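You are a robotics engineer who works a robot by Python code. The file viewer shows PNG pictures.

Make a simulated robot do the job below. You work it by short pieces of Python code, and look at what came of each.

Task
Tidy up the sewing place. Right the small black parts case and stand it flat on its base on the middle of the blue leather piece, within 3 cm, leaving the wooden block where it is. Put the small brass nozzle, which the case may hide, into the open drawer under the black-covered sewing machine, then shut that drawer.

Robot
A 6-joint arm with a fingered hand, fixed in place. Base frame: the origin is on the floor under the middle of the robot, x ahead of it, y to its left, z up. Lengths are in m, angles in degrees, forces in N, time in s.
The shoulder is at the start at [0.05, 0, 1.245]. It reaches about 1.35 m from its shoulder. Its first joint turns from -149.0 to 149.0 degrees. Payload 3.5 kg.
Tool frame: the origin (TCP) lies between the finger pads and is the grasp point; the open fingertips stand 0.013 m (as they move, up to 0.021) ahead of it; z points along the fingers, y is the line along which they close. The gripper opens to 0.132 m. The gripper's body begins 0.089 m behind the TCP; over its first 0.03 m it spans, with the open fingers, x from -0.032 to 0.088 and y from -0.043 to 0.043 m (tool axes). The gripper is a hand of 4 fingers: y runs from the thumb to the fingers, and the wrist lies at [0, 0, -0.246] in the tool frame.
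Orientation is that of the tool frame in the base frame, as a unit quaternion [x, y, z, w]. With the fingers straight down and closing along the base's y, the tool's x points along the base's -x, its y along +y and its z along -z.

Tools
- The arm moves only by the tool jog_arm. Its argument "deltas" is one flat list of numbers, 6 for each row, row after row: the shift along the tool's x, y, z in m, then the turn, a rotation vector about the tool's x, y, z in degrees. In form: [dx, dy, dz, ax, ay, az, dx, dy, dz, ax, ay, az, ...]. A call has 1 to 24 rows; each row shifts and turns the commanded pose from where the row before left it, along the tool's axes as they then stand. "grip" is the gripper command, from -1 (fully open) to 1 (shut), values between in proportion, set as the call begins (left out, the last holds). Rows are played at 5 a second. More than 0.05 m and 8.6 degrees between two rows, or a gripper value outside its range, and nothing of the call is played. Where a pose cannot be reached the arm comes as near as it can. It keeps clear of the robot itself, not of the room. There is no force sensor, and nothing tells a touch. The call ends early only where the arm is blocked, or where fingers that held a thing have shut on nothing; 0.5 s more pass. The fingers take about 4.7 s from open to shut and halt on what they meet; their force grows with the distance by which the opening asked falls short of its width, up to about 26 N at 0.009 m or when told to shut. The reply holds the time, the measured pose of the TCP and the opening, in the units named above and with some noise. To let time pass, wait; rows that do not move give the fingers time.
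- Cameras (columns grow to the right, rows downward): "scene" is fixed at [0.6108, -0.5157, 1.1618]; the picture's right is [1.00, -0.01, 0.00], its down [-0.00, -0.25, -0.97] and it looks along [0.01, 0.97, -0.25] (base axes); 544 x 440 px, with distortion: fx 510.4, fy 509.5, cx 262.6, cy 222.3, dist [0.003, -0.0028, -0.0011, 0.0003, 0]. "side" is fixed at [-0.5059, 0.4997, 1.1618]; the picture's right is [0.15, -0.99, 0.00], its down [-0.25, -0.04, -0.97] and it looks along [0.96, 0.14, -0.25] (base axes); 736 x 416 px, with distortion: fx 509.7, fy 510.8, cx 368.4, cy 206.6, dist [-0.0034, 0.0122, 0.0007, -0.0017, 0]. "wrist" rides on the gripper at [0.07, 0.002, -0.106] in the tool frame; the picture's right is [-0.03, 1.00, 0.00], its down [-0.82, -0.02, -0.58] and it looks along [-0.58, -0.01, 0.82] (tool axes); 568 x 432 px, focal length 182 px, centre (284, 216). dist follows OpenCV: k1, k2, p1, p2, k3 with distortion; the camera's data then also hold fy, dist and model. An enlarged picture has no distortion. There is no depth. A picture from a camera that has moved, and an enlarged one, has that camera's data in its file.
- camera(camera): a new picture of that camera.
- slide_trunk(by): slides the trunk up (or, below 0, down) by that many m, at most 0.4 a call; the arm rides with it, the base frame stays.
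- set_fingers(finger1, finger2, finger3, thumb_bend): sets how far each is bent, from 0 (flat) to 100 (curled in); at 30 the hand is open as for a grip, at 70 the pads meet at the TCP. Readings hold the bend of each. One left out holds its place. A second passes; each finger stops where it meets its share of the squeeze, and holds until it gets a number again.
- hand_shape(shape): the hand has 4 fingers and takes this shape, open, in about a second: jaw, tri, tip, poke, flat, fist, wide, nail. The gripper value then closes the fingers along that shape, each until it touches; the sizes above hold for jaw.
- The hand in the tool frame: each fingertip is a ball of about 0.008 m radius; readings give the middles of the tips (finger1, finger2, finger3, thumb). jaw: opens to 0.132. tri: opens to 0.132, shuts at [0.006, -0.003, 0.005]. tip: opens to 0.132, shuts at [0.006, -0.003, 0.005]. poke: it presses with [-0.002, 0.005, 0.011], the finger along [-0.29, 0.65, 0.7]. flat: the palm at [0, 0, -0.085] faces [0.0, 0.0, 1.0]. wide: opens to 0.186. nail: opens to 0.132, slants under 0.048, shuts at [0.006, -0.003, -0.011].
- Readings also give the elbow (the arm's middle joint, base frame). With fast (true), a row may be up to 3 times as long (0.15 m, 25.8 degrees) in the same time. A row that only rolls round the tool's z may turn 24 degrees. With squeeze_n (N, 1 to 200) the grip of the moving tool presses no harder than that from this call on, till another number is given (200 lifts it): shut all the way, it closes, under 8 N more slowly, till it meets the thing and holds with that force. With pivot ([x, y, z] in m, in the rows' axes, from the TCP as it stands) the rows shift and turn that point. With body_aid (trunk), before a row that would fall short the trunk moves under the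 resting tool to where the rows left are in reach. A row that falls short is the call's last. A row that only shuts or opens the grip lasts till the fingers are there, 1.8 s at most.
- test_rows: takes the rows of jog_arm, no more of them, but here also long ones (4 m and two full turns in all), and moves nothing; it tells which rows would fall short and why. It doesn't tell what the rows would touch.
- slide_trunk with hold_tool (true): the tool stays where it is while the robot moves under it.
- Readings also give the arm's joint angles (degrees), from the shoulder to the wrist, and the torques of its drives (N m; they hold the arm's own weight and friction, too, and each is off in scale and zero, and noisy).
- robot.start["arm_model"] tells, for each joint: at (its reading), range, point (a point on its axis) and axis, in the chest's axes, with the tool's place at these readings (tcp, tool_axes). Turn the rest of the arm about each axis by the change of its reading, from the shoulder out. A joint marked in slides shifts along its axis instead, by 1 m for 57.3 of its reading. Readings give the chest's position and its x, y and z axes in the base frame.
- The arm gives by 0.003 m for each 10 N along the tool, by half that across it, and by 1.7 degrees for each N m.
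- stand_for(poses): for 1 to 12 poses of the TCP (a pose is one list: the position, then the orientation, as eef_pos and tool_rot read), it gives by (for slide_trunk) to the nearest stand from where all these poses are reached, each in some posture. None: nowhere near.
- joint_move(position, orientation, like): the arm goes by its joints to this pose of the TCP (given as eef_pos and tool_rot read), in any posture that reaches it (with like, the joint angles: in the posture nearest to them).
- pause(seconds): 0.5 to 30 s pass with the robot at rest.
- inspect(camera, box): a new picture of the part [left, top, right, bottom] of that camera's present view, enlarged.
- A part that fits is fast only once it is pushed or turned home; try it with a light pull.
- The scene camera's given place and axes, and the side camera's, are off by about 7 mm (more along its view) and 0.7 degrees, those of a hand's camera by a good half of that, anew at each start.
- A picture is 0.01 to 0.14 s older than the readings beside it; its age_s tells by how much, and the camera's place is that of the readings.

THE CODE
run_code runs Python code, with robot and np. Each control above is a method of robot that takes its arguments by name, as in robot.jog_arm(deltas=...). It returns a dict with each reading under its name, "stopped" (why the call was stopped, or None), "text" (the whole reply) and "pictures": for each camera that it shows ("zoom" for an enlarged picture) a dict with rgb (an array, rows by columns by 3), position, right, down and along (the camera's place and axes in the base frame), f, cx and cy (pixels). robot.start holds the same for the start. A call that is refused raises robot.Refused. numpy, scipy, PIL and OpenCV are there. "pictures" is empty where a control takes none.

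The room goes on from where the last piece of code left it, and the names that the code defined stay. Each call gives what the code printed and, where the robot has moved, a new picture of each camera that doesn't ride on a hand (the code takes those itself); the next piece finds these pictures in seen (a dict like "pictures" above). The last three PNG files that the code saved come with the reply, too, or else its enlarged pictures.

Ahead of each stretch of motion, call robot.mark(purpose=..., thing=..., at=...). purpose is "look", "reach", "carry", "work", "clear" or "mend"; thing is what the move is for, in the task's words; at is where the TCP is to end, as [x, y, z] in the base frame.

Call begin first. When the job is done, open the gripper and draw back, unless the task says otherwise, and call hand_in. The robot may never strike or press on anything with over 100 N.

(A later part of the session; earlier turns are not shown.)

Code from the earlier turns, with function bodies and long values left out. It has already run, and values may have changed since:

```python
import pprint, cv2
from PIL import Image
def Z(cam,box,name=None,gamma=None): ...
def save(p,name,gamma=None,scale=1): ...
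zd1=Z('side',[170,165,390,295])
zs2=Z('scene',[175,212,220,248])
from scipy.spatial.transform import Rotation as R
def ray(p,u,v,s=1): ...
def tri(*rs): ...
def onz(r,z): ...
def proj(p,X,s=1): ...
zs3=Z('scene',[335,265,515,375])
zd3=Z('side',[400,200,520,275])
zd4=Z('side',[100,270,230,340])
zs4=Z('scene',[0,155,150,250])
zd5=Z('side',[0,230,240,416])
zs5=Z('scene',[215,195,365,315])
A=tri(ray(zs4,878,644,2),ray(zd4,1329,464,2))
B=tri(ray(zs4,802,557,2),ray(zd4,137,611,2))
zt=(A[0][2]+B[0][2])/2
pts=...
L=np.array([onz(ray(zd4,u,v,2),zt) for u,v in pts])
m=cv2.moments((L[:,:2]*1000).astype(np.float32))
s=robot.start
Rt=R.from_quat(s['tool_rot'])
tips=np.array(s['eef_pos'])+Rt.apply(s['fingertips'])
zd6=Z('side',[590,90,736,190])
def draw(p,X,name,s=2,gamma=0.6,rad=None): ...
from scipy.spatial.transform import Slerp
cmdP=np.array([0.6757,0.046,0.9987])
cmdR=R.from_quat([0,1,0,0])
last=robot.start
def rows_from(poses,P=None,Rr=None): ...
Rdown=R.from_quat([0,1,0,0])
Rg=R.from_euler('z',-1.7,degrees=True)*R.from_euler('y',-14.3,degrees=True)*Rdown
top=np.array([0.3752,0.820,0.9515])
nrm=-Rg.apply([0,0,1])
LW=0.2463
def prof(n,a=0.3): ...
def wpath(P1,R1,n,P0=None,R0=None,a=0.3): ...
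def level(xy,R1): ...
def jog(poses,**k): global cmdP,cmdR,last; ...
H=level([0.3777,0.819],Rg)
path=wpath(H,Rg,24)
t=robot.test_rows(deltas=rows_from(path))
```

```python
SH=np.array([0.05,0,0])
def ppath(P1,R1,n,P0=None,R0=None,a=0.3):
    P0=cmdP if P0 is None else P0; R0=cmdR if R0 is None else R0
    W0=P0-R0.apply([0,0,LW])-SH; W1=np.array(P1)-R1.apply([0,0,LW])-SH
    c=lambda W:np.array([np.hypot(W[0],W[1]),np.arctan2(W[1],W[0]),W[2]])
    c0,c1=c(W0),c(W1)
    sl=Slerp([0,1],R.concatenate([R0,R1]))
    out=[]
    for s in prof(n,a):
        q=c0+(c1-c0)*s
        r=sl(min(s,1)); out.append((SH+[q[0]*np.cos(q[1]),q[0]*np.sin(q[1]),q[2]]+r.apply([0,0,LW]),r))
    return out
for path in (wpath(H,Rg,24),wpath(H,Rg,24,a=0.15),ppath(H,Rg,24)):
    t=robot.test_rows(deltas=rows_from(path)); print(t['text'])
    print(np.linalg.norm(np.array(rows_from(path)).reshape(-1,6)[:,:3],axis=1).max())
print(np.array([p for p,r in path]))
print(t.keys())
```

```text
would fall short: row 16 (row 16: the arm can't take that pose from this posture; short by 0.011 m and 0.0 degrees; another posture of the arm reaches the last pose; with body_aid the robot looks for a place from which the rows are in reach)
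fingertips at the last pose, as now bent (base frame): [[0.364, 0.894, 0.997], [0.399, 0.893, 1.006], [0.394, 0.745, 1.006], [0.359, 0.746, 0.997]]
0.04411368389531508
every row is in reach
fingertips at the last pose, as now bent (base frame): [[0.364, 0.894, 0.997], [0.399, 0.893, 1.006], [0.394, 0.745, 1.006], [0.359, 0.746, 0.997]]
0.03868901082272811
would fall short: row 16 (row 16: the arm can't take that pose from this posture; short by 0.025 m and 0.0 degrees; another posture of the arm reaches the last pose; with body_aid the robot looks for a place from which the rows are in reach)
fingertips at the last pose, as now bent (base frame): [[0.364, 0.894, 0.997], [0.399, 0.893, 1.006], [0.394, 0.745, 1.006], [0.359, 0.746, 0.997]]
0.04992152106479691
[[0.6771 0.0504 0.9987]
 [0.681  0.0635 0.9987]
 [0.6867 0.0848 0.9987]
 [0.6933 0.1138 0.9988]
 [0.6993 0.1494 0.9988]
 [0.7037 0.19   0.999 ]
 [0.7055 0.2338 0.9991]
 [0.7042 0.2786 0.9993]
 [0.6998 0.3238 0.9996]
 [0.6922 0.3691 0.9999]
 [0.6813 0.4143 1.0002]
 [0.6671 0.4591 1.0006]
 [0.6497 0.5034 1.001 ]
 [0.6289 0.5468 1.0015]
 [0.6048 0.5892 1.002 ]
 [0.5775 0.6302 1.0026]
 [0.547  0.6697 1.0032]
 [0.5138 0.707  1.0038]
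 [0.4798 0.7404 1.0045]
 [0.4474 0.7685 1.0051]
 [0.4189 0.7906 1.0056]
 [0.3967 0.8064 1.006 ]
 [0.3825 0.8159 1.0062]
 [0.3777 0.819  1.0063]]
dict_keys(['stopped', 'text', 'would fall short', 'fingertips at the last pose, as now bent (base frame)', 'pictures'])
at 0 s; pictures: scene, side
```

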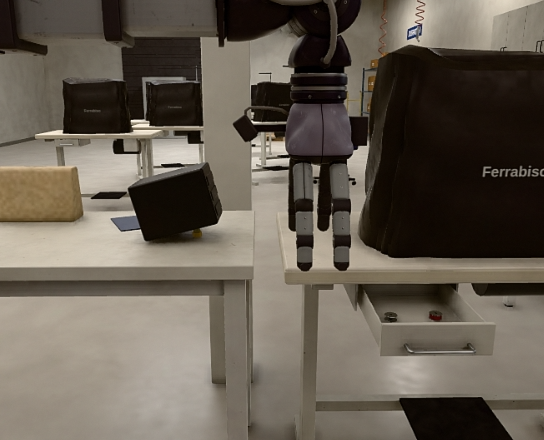

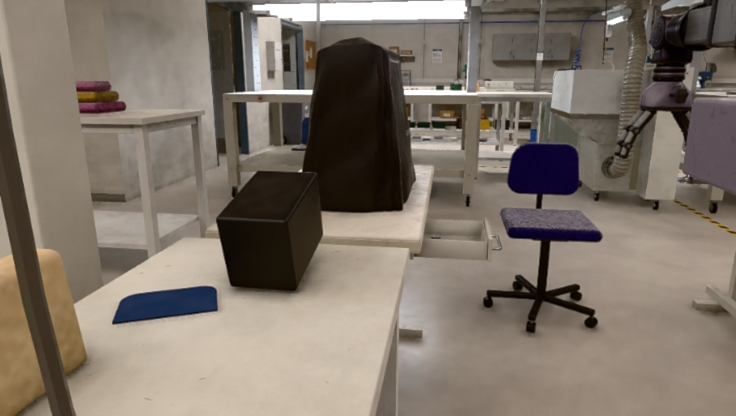

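```python
path=wpath(H,Rg,24,a=0.15)
robot.mark(purpose='reach',thing='small black parts case',at=[0.378,0.819,0.942])
print(robot.hand_shape(shape='wide')['text'])
jog(path)
w1=robot.camera(camera='wrist')['pictures']['wrist']; save(w1,'a.png',0.6,2)
```

```text
t: 0.9
eef_pos: [0.6758, 0.0454, 0.999]
tool_rot: [0.0, 1.0, 0.0, 0.001]
finger_gap: 0.1847
shape: wide
bend: [3.0, 3.0, 3.0, 0.0]
fingertips: [[0.0182, 0.1011, -0.0116], [-0.0183, 0.1012, -0.012], [-0.0177, -0.1008, -0.0117], [0.0181, -0.1009, -0.0146]]
joint angles: [-4.3, 0.0, 4.2, 4.2, 0.0, -90.0, -85.7]
joint torques: [0.02, -0.07, 0.05, 0.04, -0.02, -0.04, 0.01]
elbow: [0.5765, 0.0389, 1.2444]
trunk travel left (down, up): [-0.91, 0.06]
chest position: [-0.0002, -0.0009, 1.2439]
chest axes: [[1.0, 0.0, 0.0], [0.0, 1.0, 0.0], [0.0, 0.0, 1.0]]
t: 6.2
eef_pos: [0.3778, 0.819, 1.006]
tool_rot: [0.016, 0.992, -0.001, 0.125]
finger_gap: 0.1847
shape: wide
bend: [4.0, 4.0, 4.0, 0.0]
fingertips: [[0.0182, 0.1011, -0.0116], [-0.0183, 0.1012, -0.012], [-0.0177, -0.1008, -0.0117], [0.0181, -0.1009, -0.0146]]
joint angles: [-72.0, 0.0, 11.0, 11.0, -13.8, -86.0, -15.8]
joint torques: [0.0, -0.08, -0.04, -0.13, -0.23, 0.05, 0.0]
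elbow: [0.2858, 0.7238, 1.2437]
joints allow a turn about the tool's z of: [180.0, -150.0]
trunk travel left (down, up): [-0.91, 0.06]
chest position: [-0.0002, -0.0009, 1.2442]
chest axes: [[1.0, 0.0, 0.0], [0.0, 1.0, 0.0], [0.0, 0.0, 1.0]]
stopped None | err [ 0.0001 -0.     -0.0003] [ 0.1136 -0.0654 -0.1336]
at 6 s; pictures: scene, side, a.png
```

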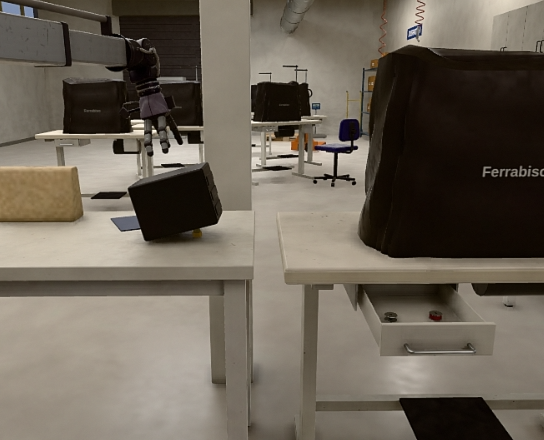

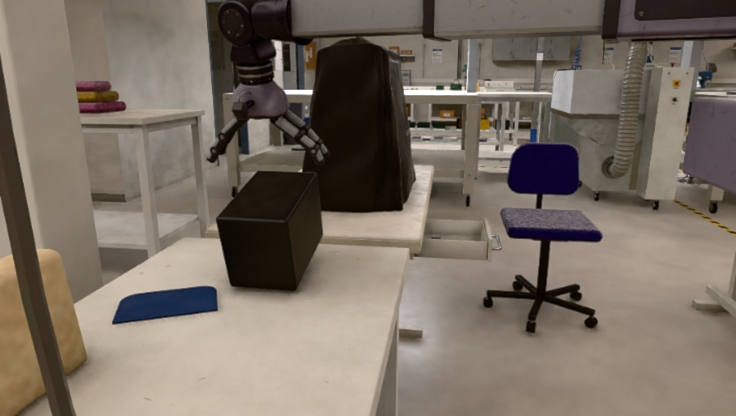

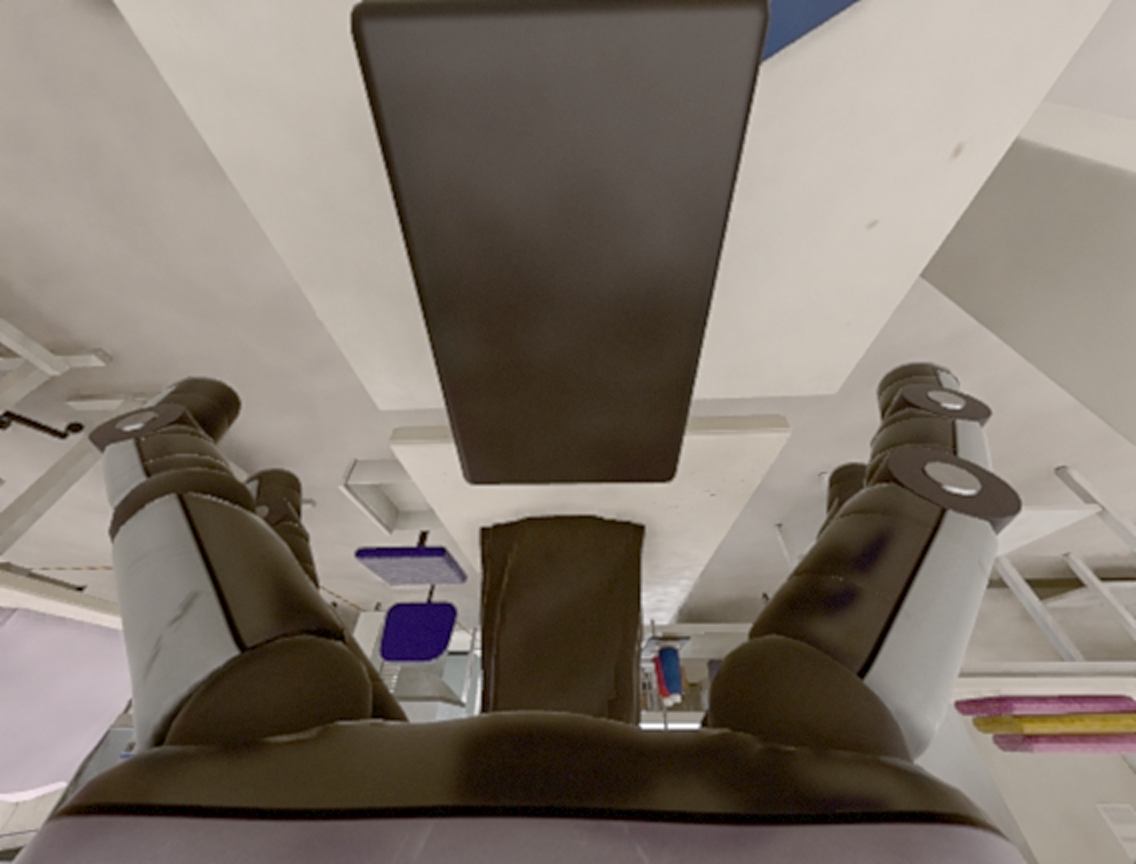

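```python
def onpl(r,p0,n):
    o,d=r; return o+d*((p0-o)@n)/(d@n)
C=np.array([onpl(ray(w1,u,v,2),top-0.002*nrm,nrm) for u,v in [(350,4),(771,-5),(676,482),(467,485)]])
print(C,C.mean(0)); print(Rg.inv().apply(C-cmdP))
def tipsW(r=None):
    r=r or last
    return np.array(r['eef_pos'])+R.from_quat(r['tool_rot']).apply(r['fingertips'])
za=Z('scene',[110,80,220,185]); zb=Z('side',[190,70,350,180])
draw(za,tipsW(),'a.png',rad=0.008); draw(zb,tipsW(),'b.png',rad=0.008)
```

```text
[[0.2788 0.759  0.9253]
 [0.284  0.8828 0.9257]
 [0.4715 0.8772 0.9735]
 [0.4668 0.7514 0.9733]] [0.3753 0.8176 0.9495]
[[ 0.1141 -0.0629  0.0545]
 [ 0.1125  0.061   0.0545]
 [-0.0811  0.0609  0.0545]
 [-0.0801 -0.0649  0.0545]]
at 6 s; pictures: a.png, b.png
```

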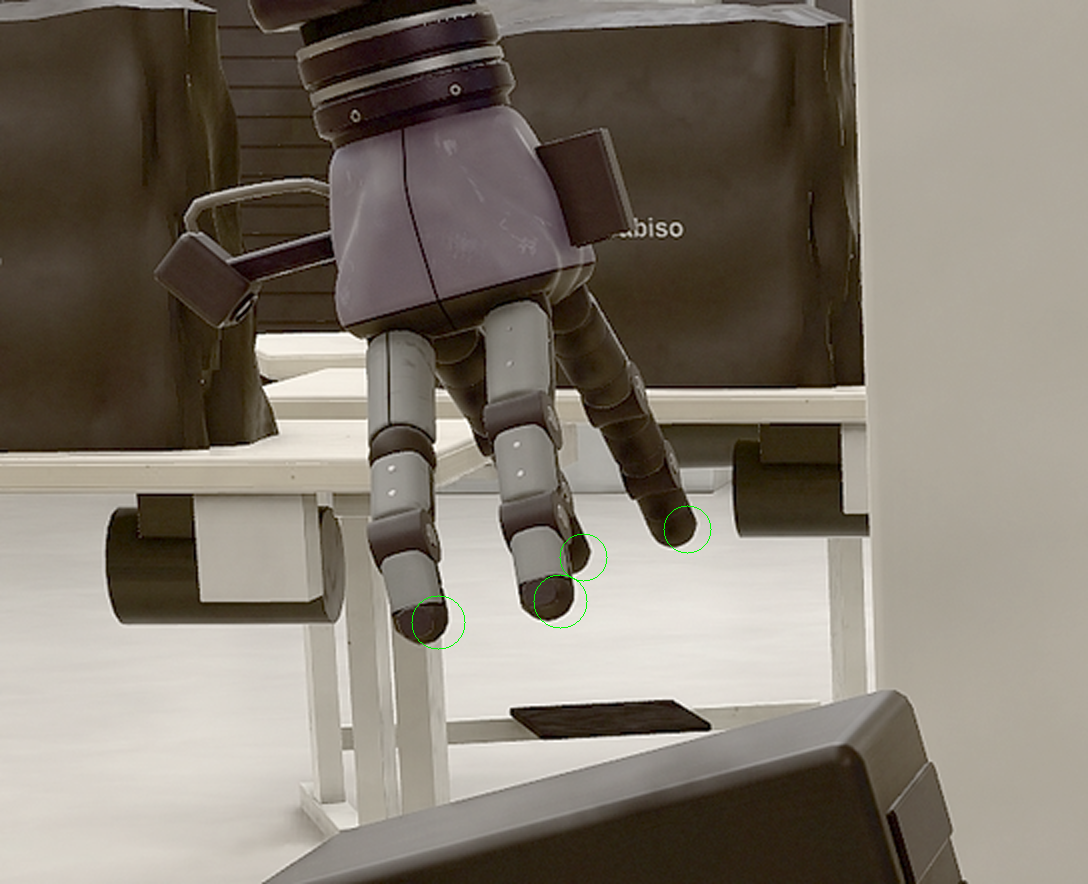

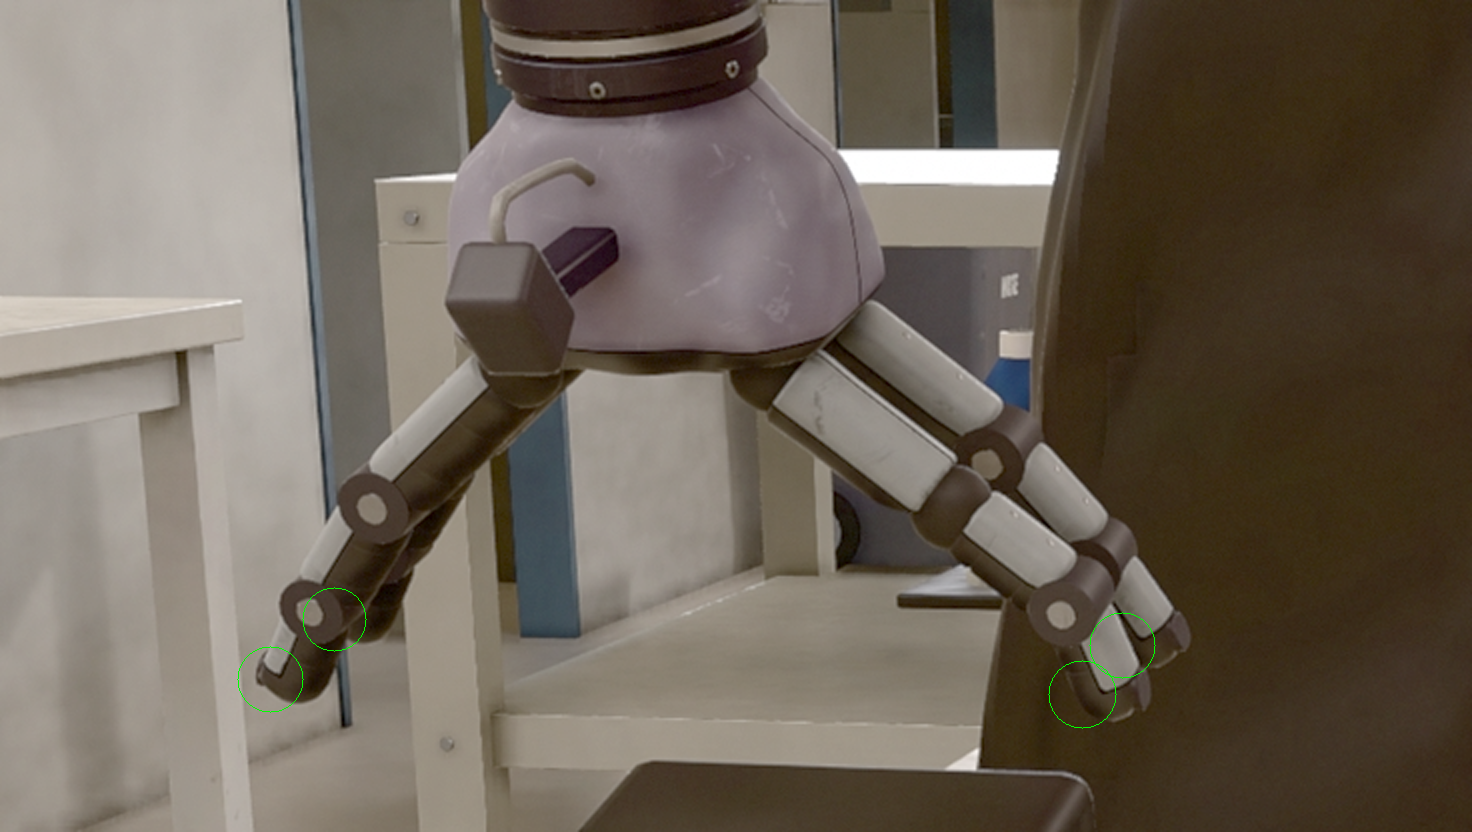

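```python
def trunk(by,**k):
    global cmdP,last
    last=robot.slide_trunk(by=float(by),**k); cmdP=cmdP+[0,0,by]
    print(last['text']); print('stopped',last['stopped'],'| err',np.array(last['eef_pos'])-cmdP)
    return last
trunk(-0.066)
jog([(cmdP,cmdR)],grip=1)
za=Z('scene',[110,130,235,250]); zb=Z('side',[180,110,360,230])
save(za,'a.png',0.6,2); save(zb,'b.png',0.6,2)
```

```text
t: 7.5
eef_pos: [0.3771, 0.8186, 0.9404]
tool_rot: [0.015, 0.992, 0.0, 0.124]
finger_gap: 0.1847
shape: wide
bend: [4.0, 4.0, 4.0, 0.0]
fingertips: [[0.0182, 0.1011, -0.0116], [-0.0183, 0.1012, -0.012], [-0.0177, -0.1008, -0.0117], [0.0181, -0.1009, -0.0146]]
joint angles: [-72.0, 0.0, 10.9, 10.9, -13.8, -85.9, -15.8]
joint torques: [0.26, -0.07, 0.36, 0.39, -0.16, 0.03, -0.02]
elbow: [0.2862, 0.7255, 1.1806]
trunk travel left (down, up): [-0.844, 0.126]
chest position: [-0.0003, -0.0005, 1.1798]
chest axes: [[1.0, 0.0, 0.0], [0.0, 1.0, 0.0001], [0.0, -0.0001, 1.0]]
stopped None | err [-0.0006 -0.0004  0.0001]
t: 10.7
eef_pos: [0.3772, 0.8188, 0.9403]
tool_rot: [0.015, 0.992, -0.001, 0.124]
finger_gap: 0.1246
shape: wide
bend: [31.0, 31.0, 33.0, 33.0]
fingertips: [[0.0179, 0.0728, 0.0063], [-0.0178, 0.0717, 0.0048], [-0.0176, -0.0683, 0.0056], [0.0177, -0.0692, 0.0065]]
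joint angles: [-72.0, 0.0, 11.0, 11.0, -13.8, -86.0, -15.8]
joint torques: [0.07, -0.08, -0.67, -0.85, -0.13, -0.03, 0.01]
elbow: [0.2862, 0.7255, 1.1806]
joints allow a turn about the tool's z of: [180.0, -150.0]
trunk travel left (down, up): [-0.844, 0.126]
chest position: [-0.0003, -0.0005, 1.1797]
chest axes: [[1.0, 0.0, 0.0], [0.0, 1.0, 0.0001], [0.0, -0.0001, 1.0]]
stopped None | err [-0.0005 -0.0002 -0.    ] [ 0.101   0.0485 -0.0201]
at 11 s; pictures: scene, side, a.png, b.png
```

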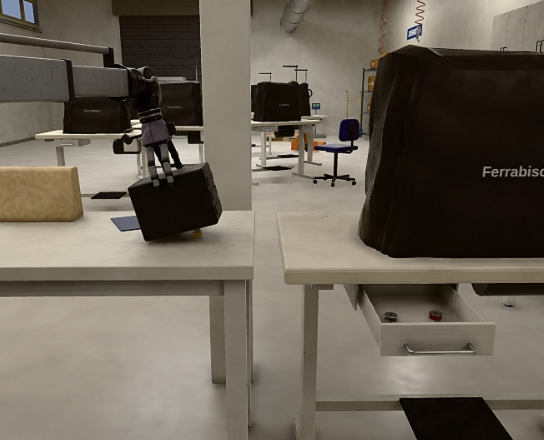

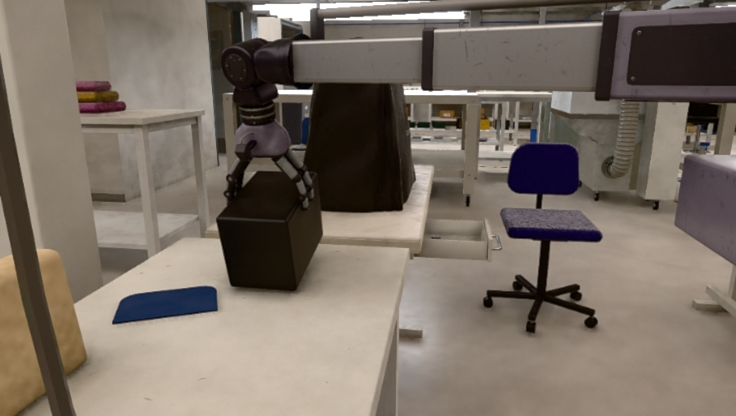

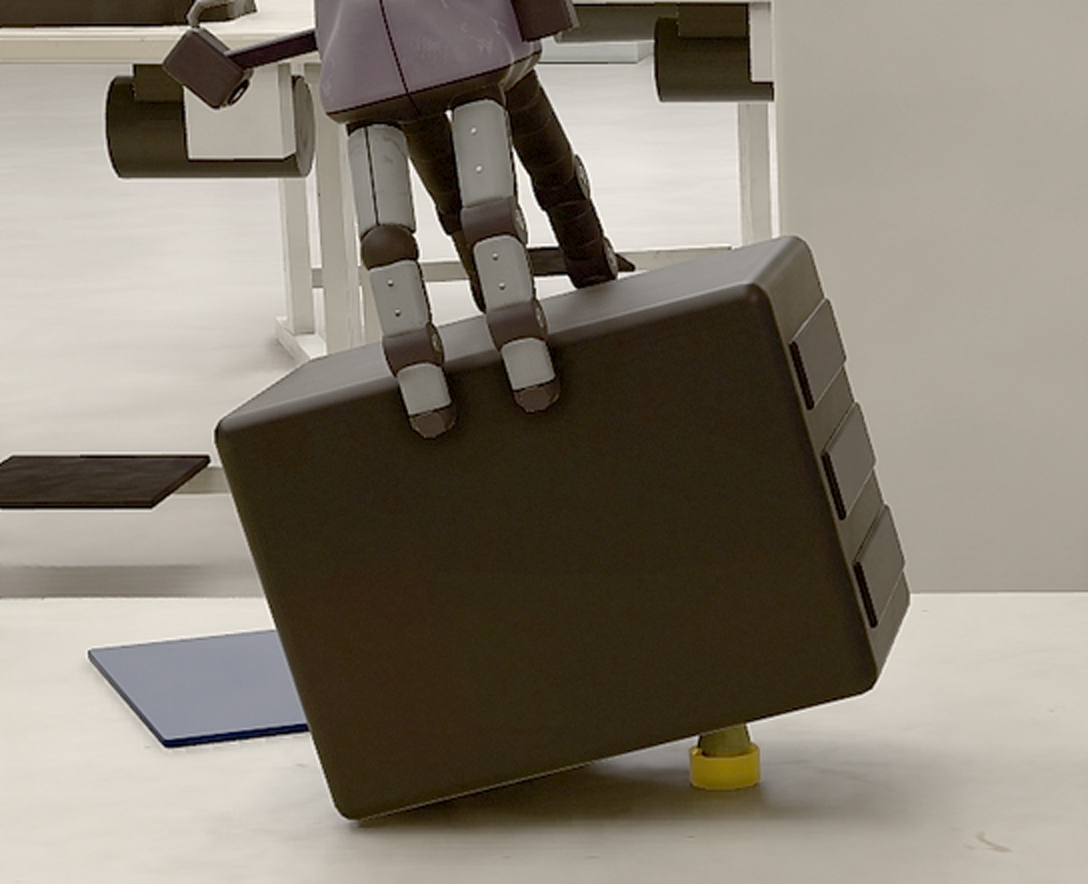

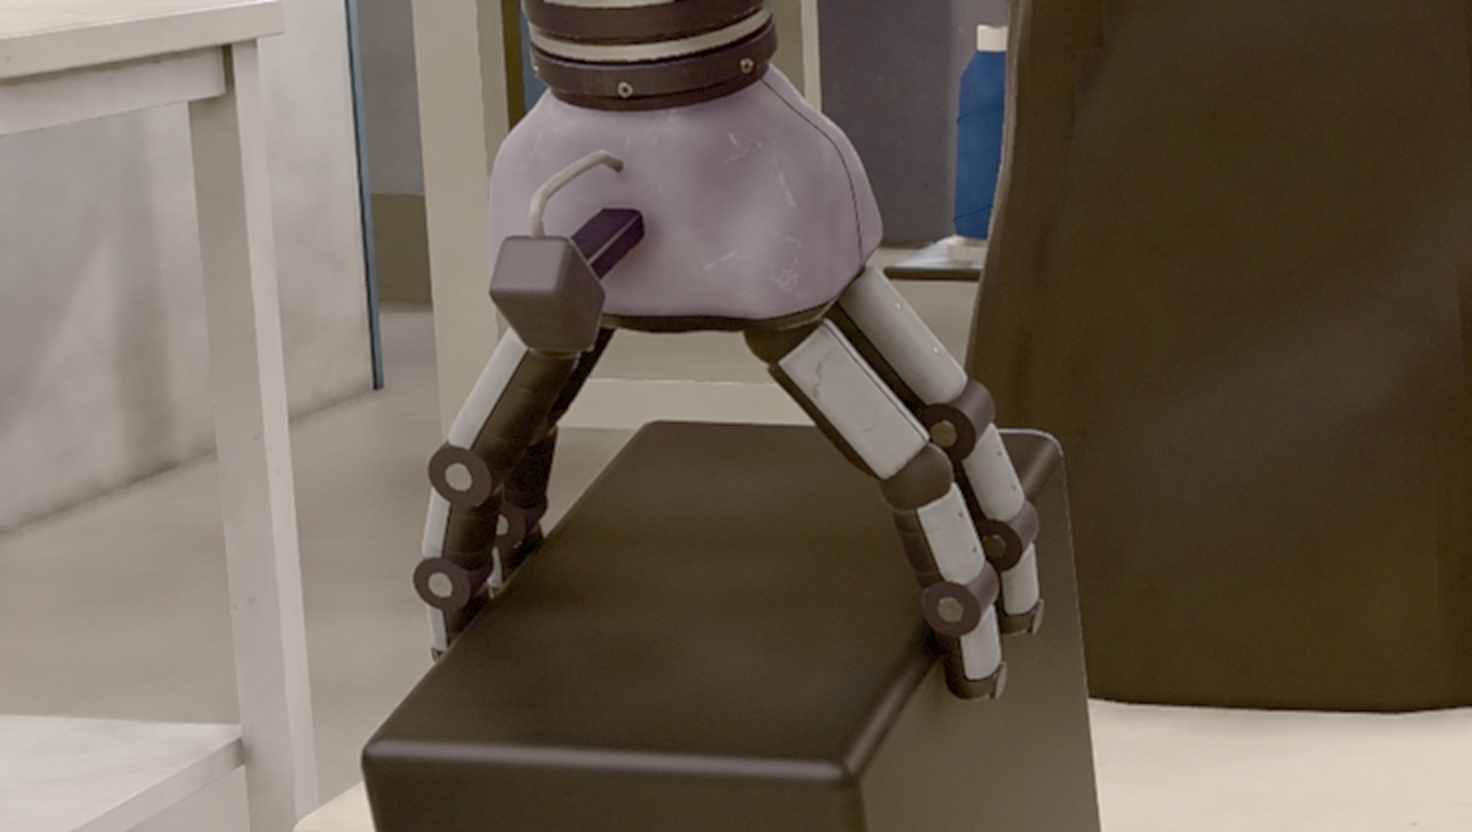

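```python
w2=robot.camera(camera='wrist')['pictures']['wrist']
robot.mark(purpose='carry',thing='small black parts case',at=[0.245,0.961,0.923])
trunk(0.04)
za=Z('scene',[110,130,235,250]); zb=Z('side',[100,110,400,330])
save(za,'a.png',0.6,2); save(zb,'b.png',0.6,2)
```

```text
t: 11.8
eef_pos: [0.3769, 0.8189, 0.981]
tool_rot: [0.015, 0.992, -0.002, 0.122]
finger_gap: 0.1245
shape: wide
bend: [31.0, 31.0, 33.0, 33.0]
fingertips: [[0.0179, 0.0728, 0.0063], [-0.0178, 0.0717, 0.0048], [-0.0176, -0.0683, 0.0056], [0.0177, -0.0692, 0.0065]]
joint angles: [-72.0, 0.0, 11.0, 11.0, -13.5, -86.0, -15.8]
joint torques: [0.15, -0.07, -0.08, -0.12, -0.82, 0.31, 0.01]
elbow: [0.284, 0.7267, 1.219]
trunk travel left (down, up): [-0.884, 0.086]
chest position: [0.0001, -0.0002, 1.2214]
chest axes: [[1.0, 0.0, -0.0004], [0.0, 1.0, -0.0008], [0.0004, 0.0008, 1.0]]
stopped None | err [-0.0008 -0.0001  0.0007]
at 12 s; pictures: scene, side, a.png, b.png
```

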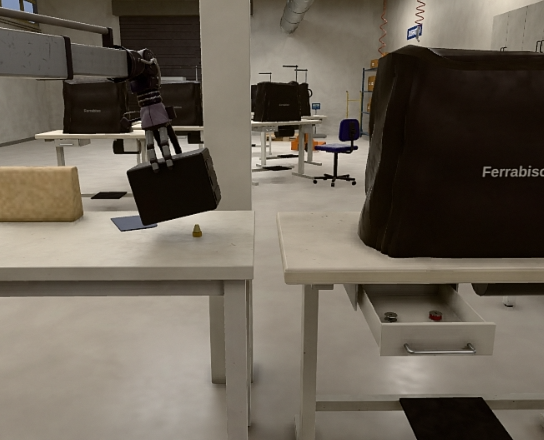

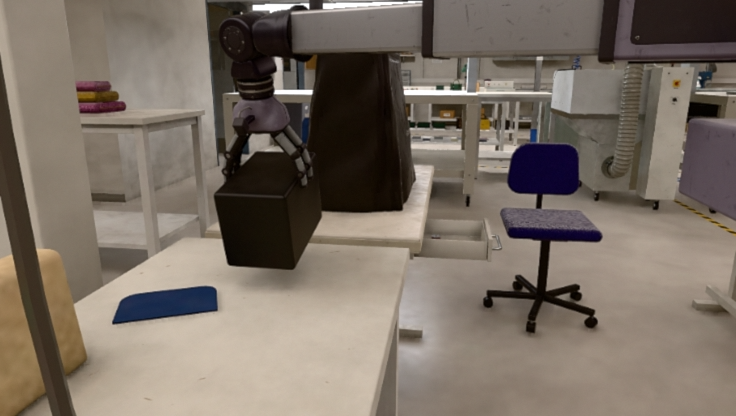

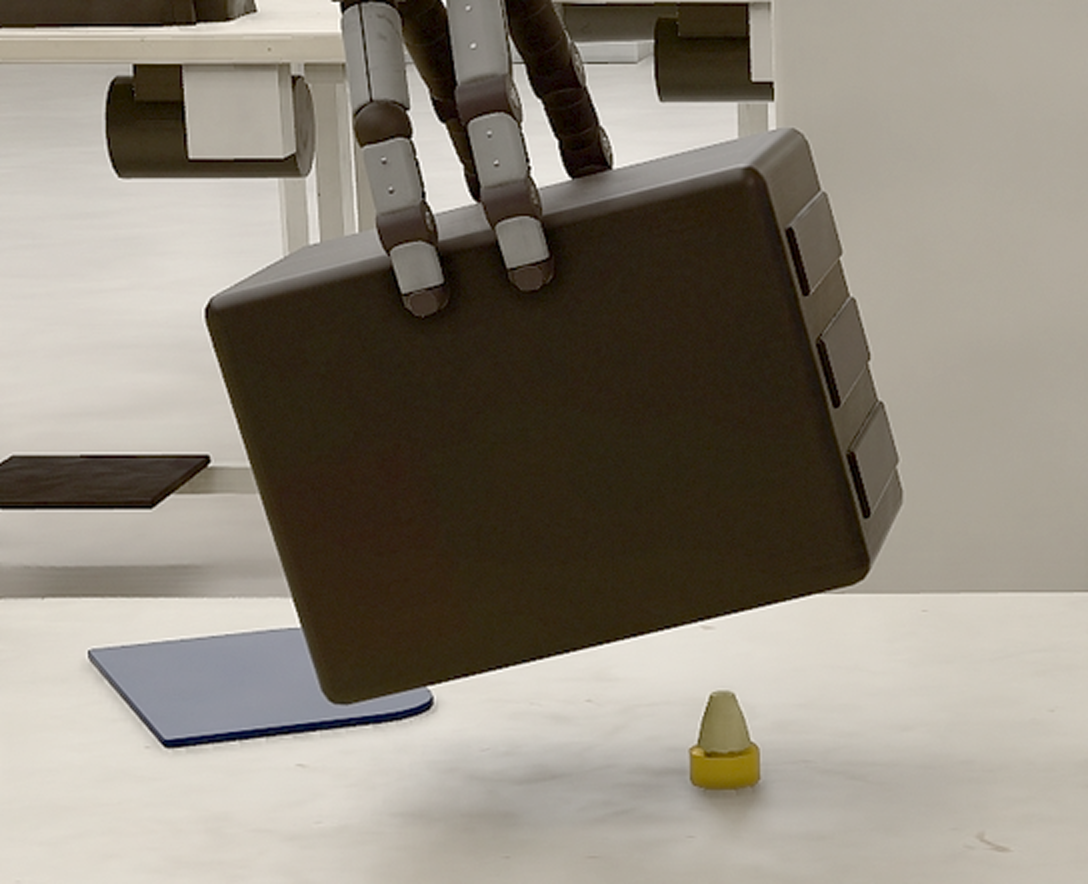

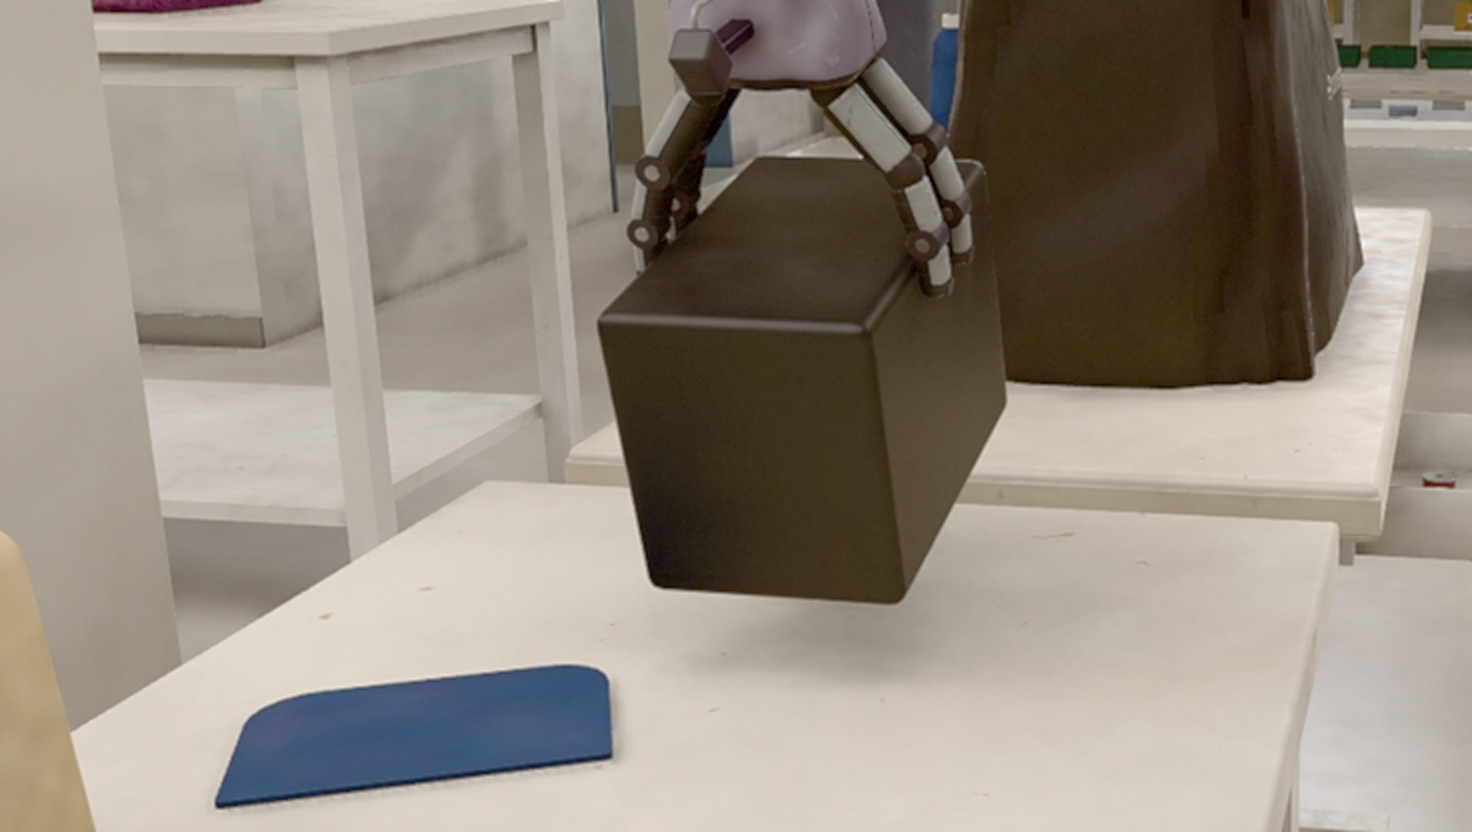

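```python
Rp=R.from_euler('z',-1.7,degrees=True)*Rdown
Pp=level([0.241,0.960],Rp); print(Pp)
path=wpath(Pp,Rp,12,a=0.4)
t=robot.test_rows(deltas=rows_from(path)); print(t['text'])
if 'would fall short' not in t['text']:
    jog(path)
    za=Z('scene',[75,135,215,250]); zb=Z('side',[60,160,360,330])
    save(za,'a.png',0.6,2); save(zb,'b.png',0.6,2)
```

```text
[0.241  0.96   0.9727]
every row is in reach
fingertips at the last pose, as now bent (base frame): [[0.225, 1.032, 0.967], [0.261, 1.031, 0.967], [0.257, 0.891, 0.966], [0.221, 0.892, 0.966]]
t: 14.5
eef_pos: [0.2418, 0.9613, 0.9742]
tool_rot: [0.015, 1.0, 0.002, 0.001]
finger_gap: 0.1246
shape: wide
bend: [31.0, 31.0, 34.0, 33.0]
fingertips: [[0.0179, 0.0728, 0.0063], [-0.0178, 0.0717, 0.0048], [-0.0176, -0.0683, 0.0056], [0.0186, -0.0682, 0.0059]]
joint angles: [-78.8, 0.0, 14.3, 14.3, -0.1, -89.8, -9.4]
joint torques: [0.33, -0.08, -0.22, -0.32, 0.05, 0.06, -0.02]
elbow: [0.223, 0.8617, 1.2246]
joints allow a turn about the tool's z of: [180.0, -160.0]
trunk travel left (down, up): [-0.884, 0.086]
chest position: [0.0001, 0.001, 1.2221]
chest axes: [[1.0, 0.0, -0.0003], [0.0, 1.0, -0.0008], [0.0003, 0.0008, 1.0]]
stopped None | err [0.0008 0.0013 0.0015] [ 0.2274 -0.118  -0.0187]
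at 15 s; pictures: scene, side, a.png, b.png
```

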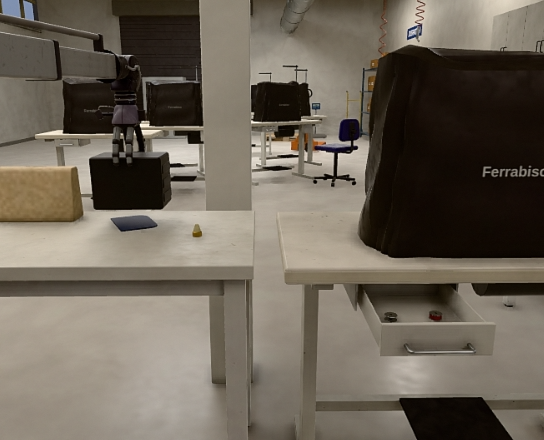

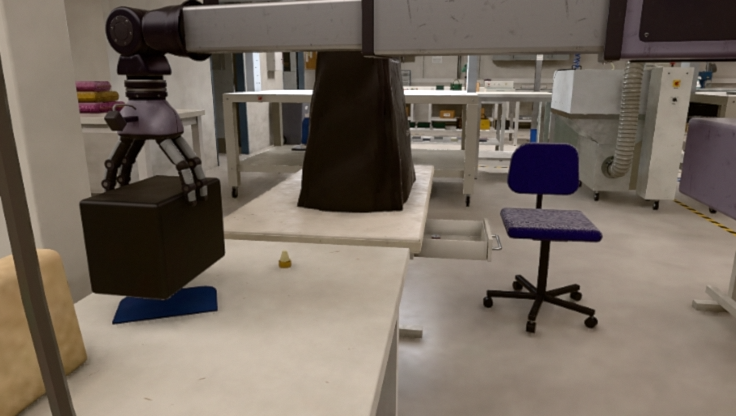

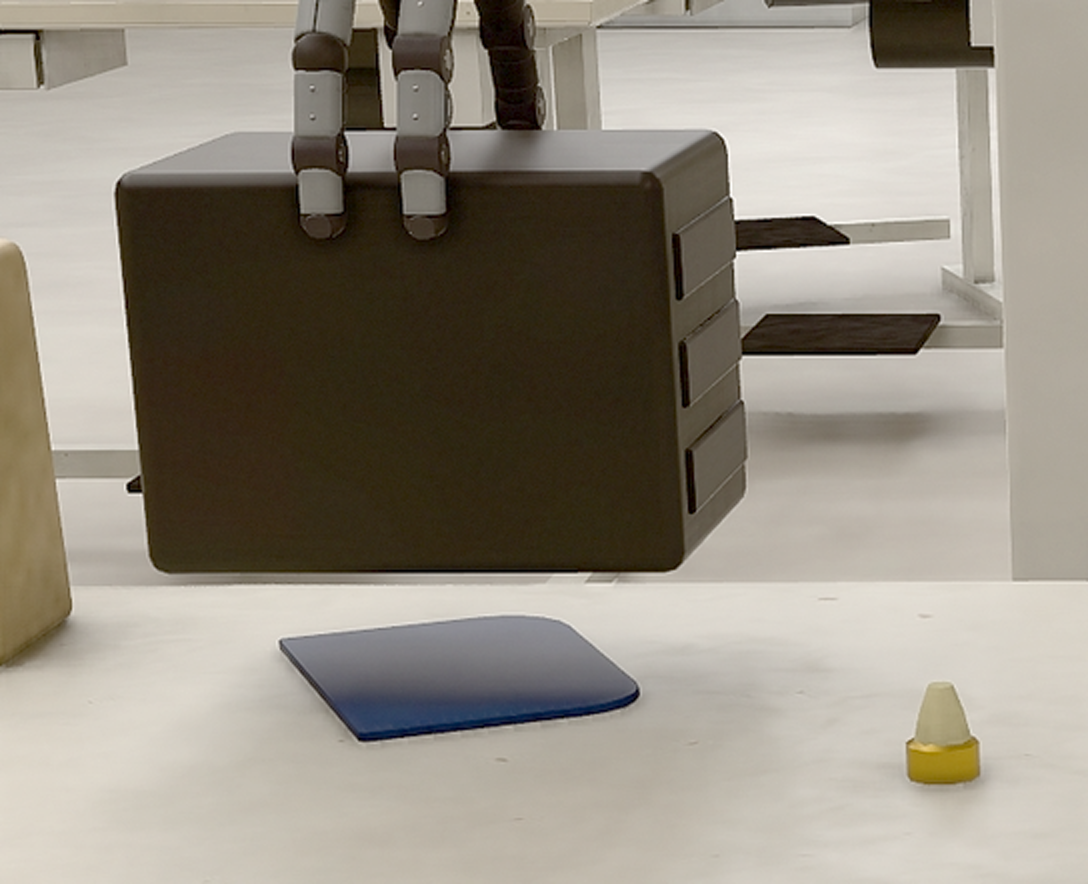

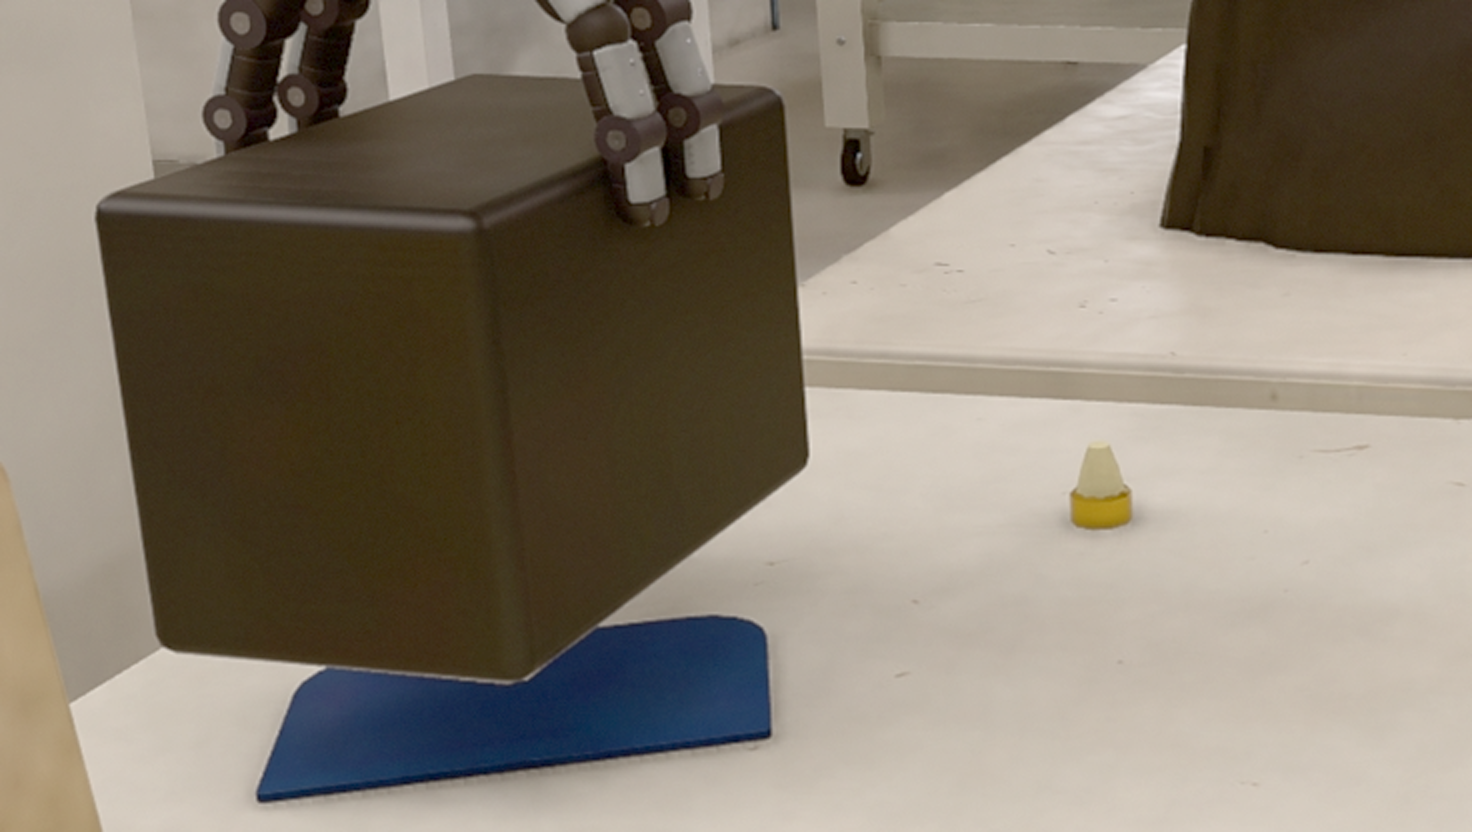

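```python
a=tri(ray(za,122,180,2),ray(zb,474,219,2));b=tri(ray(za,652,177,2),ray(zb,776,93,2));c=tri(ray(za,717,134,2),ray(zb,470,77,2));d=tri(ray(za,232,134,2),ray(zb,103,207,2))
print(a,b,c,d,(a[0]+b[0]+c[0]+d[0])/4,sep='\n')
print('bot',tri(ray(za,157,572,2),ray(zb,522,683,2)),tri(ray(za,675,572,2),ray(zb,803,468,2)))
print('nozzle top',tri(ray(za,940,684,2),ray(zb,1099,445,2)))
zn1=Z('scene',[180,217,215,245]); zn2=Z('side',[260,245,310,273])
save(zn1,'a.png',1,2); save(zn2,'b.png',1,2)
```

```text
(array([0.1433, 0.8976, 0.9831]), [0.0012, 0.0012])
(array([0.335 , 0.892 , 0.9836]), [0.0001, 0.0001])
(array([0.3376, 1.0123, 0.9853]), [0.0002, 0.0002])
(array([0.1472, 1.0186, 0.9836]), [0.001, 0.001])
[0.2408 0.9551 0.9839]
bot (array([0.1439, 0.8984, 0.8378]), [0.001, 0.001]) (array([0.3362, 0.8928, 0.8385]), [0.0007, 0.0007])
nozzle top (array([0.4425, 0.8118, 0.8158]), [0.0002, 0.0002])
at 15 s; pictures: a.png, b.png
```

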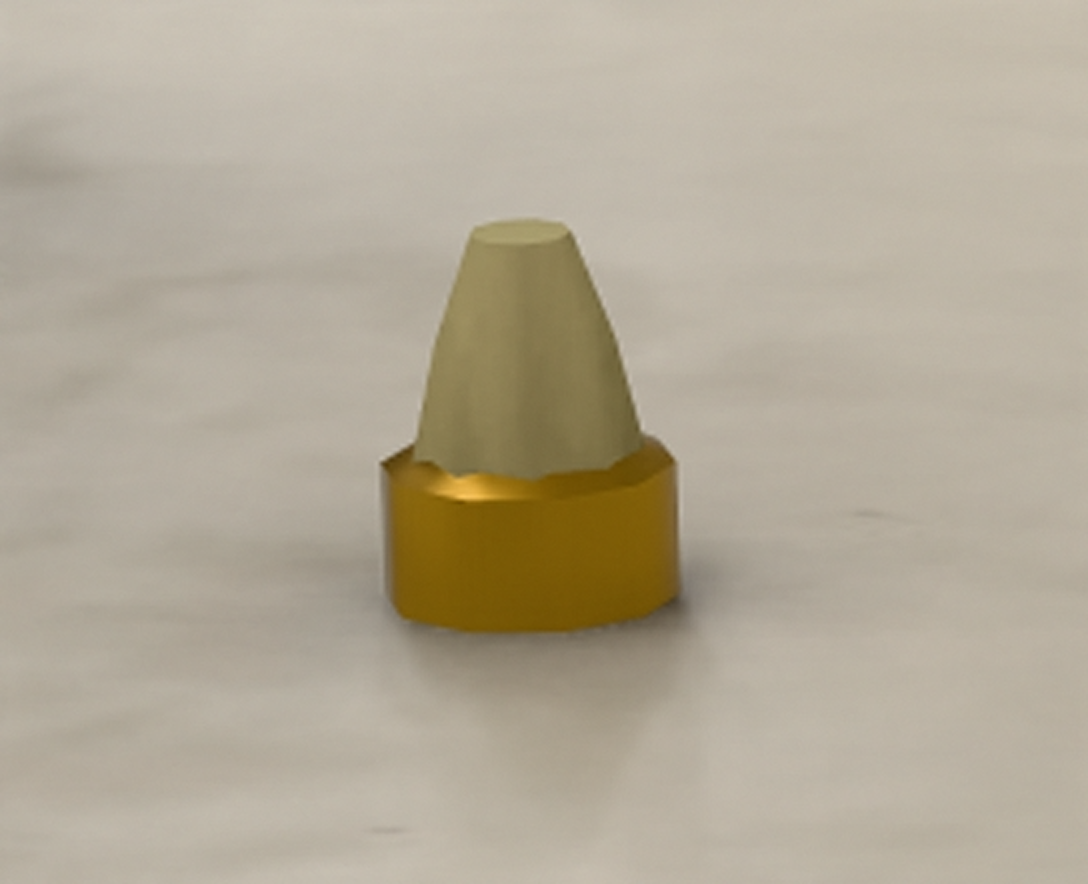

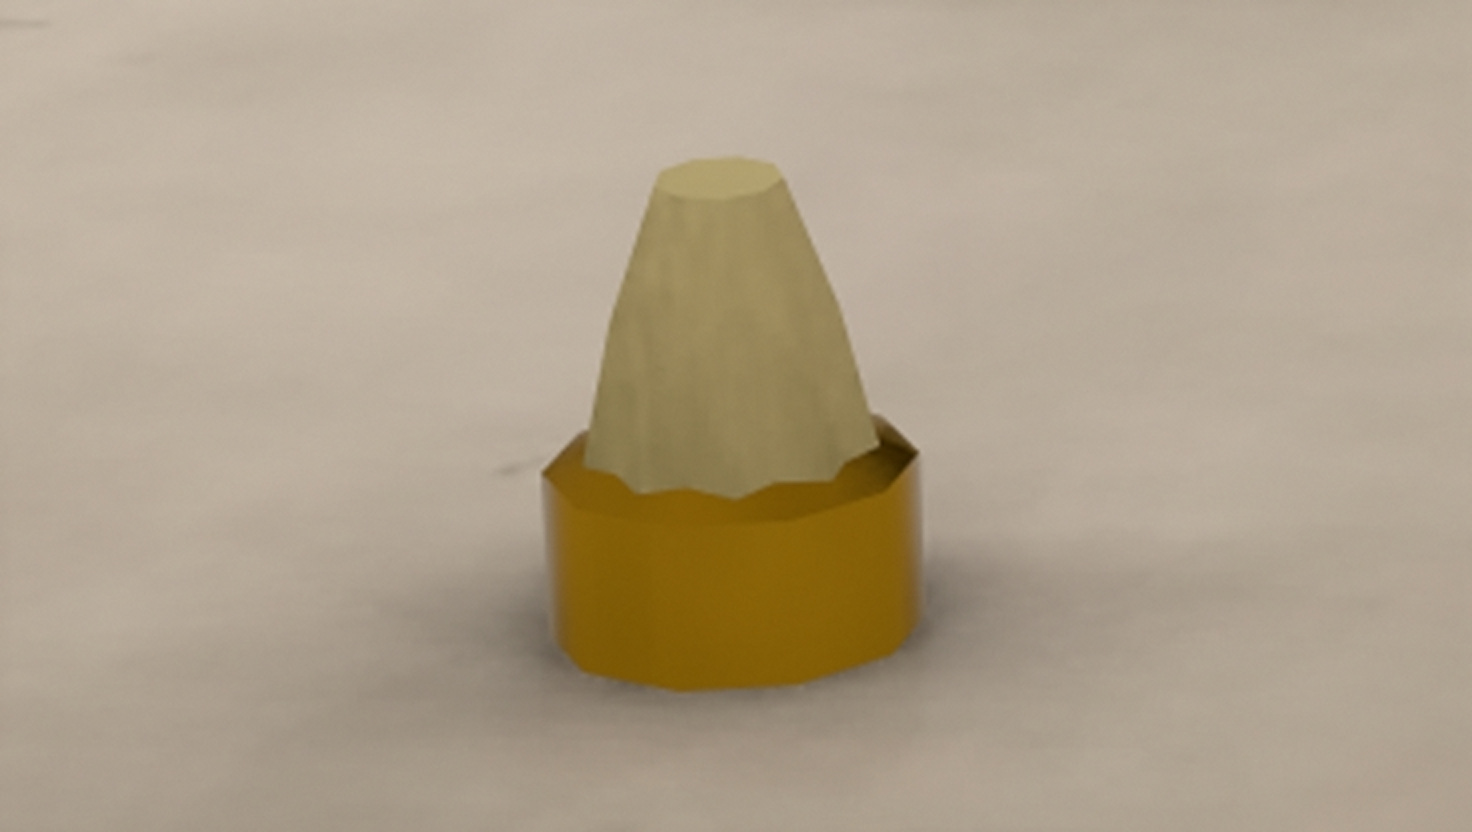

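```python
trunk(-0.052)
za=Z('scene',[75,150,185,240]); zb=Z('side',[60,200,290,330])
save(za,'a.png',0.6,2); save(zb,'b.png',0.6,2)
```

```text
t: 15.7
eef_pos: [0.2425, 0.9608, 0.9238]
tool_rot: [0.015, 1.0, -0.001, 0.001]
finger_gap: 0.1248
shape: wide
bend: [31.0, 31.0, 34.0, 33.0]
fingertips: [[0.0177, 0.0735, 0.0053], [-0.0186, 0.0732, 0.0049], [-0.0176, -0.0683, 0.0056], [0.0186, -0.0682, 0.0059]]
joint angles: [-78.7, 0.0, 14.3, 14.3, -0.1, -90.1, -9.5]
joint torques: [-0.34, -0.1, 0.22, 0.15, 0.15, 0.17, 0.01]
elbow: [0.22, 0.8649, 1.1684]
trunk travel left (down, up): [-0.832, 0.138]
chest position: [-0.0012, -0.0001, 1.1687]
chest axes: [[1.0, 0.0, 0.0001], [0.0, 1.0, 0.0008], [-0.0001, -0.0008, 1.0]]
stopped None | err [0.0015 0.0008 0.0031]
at 16 s; pictures: scene, side, a.png, b.png
```

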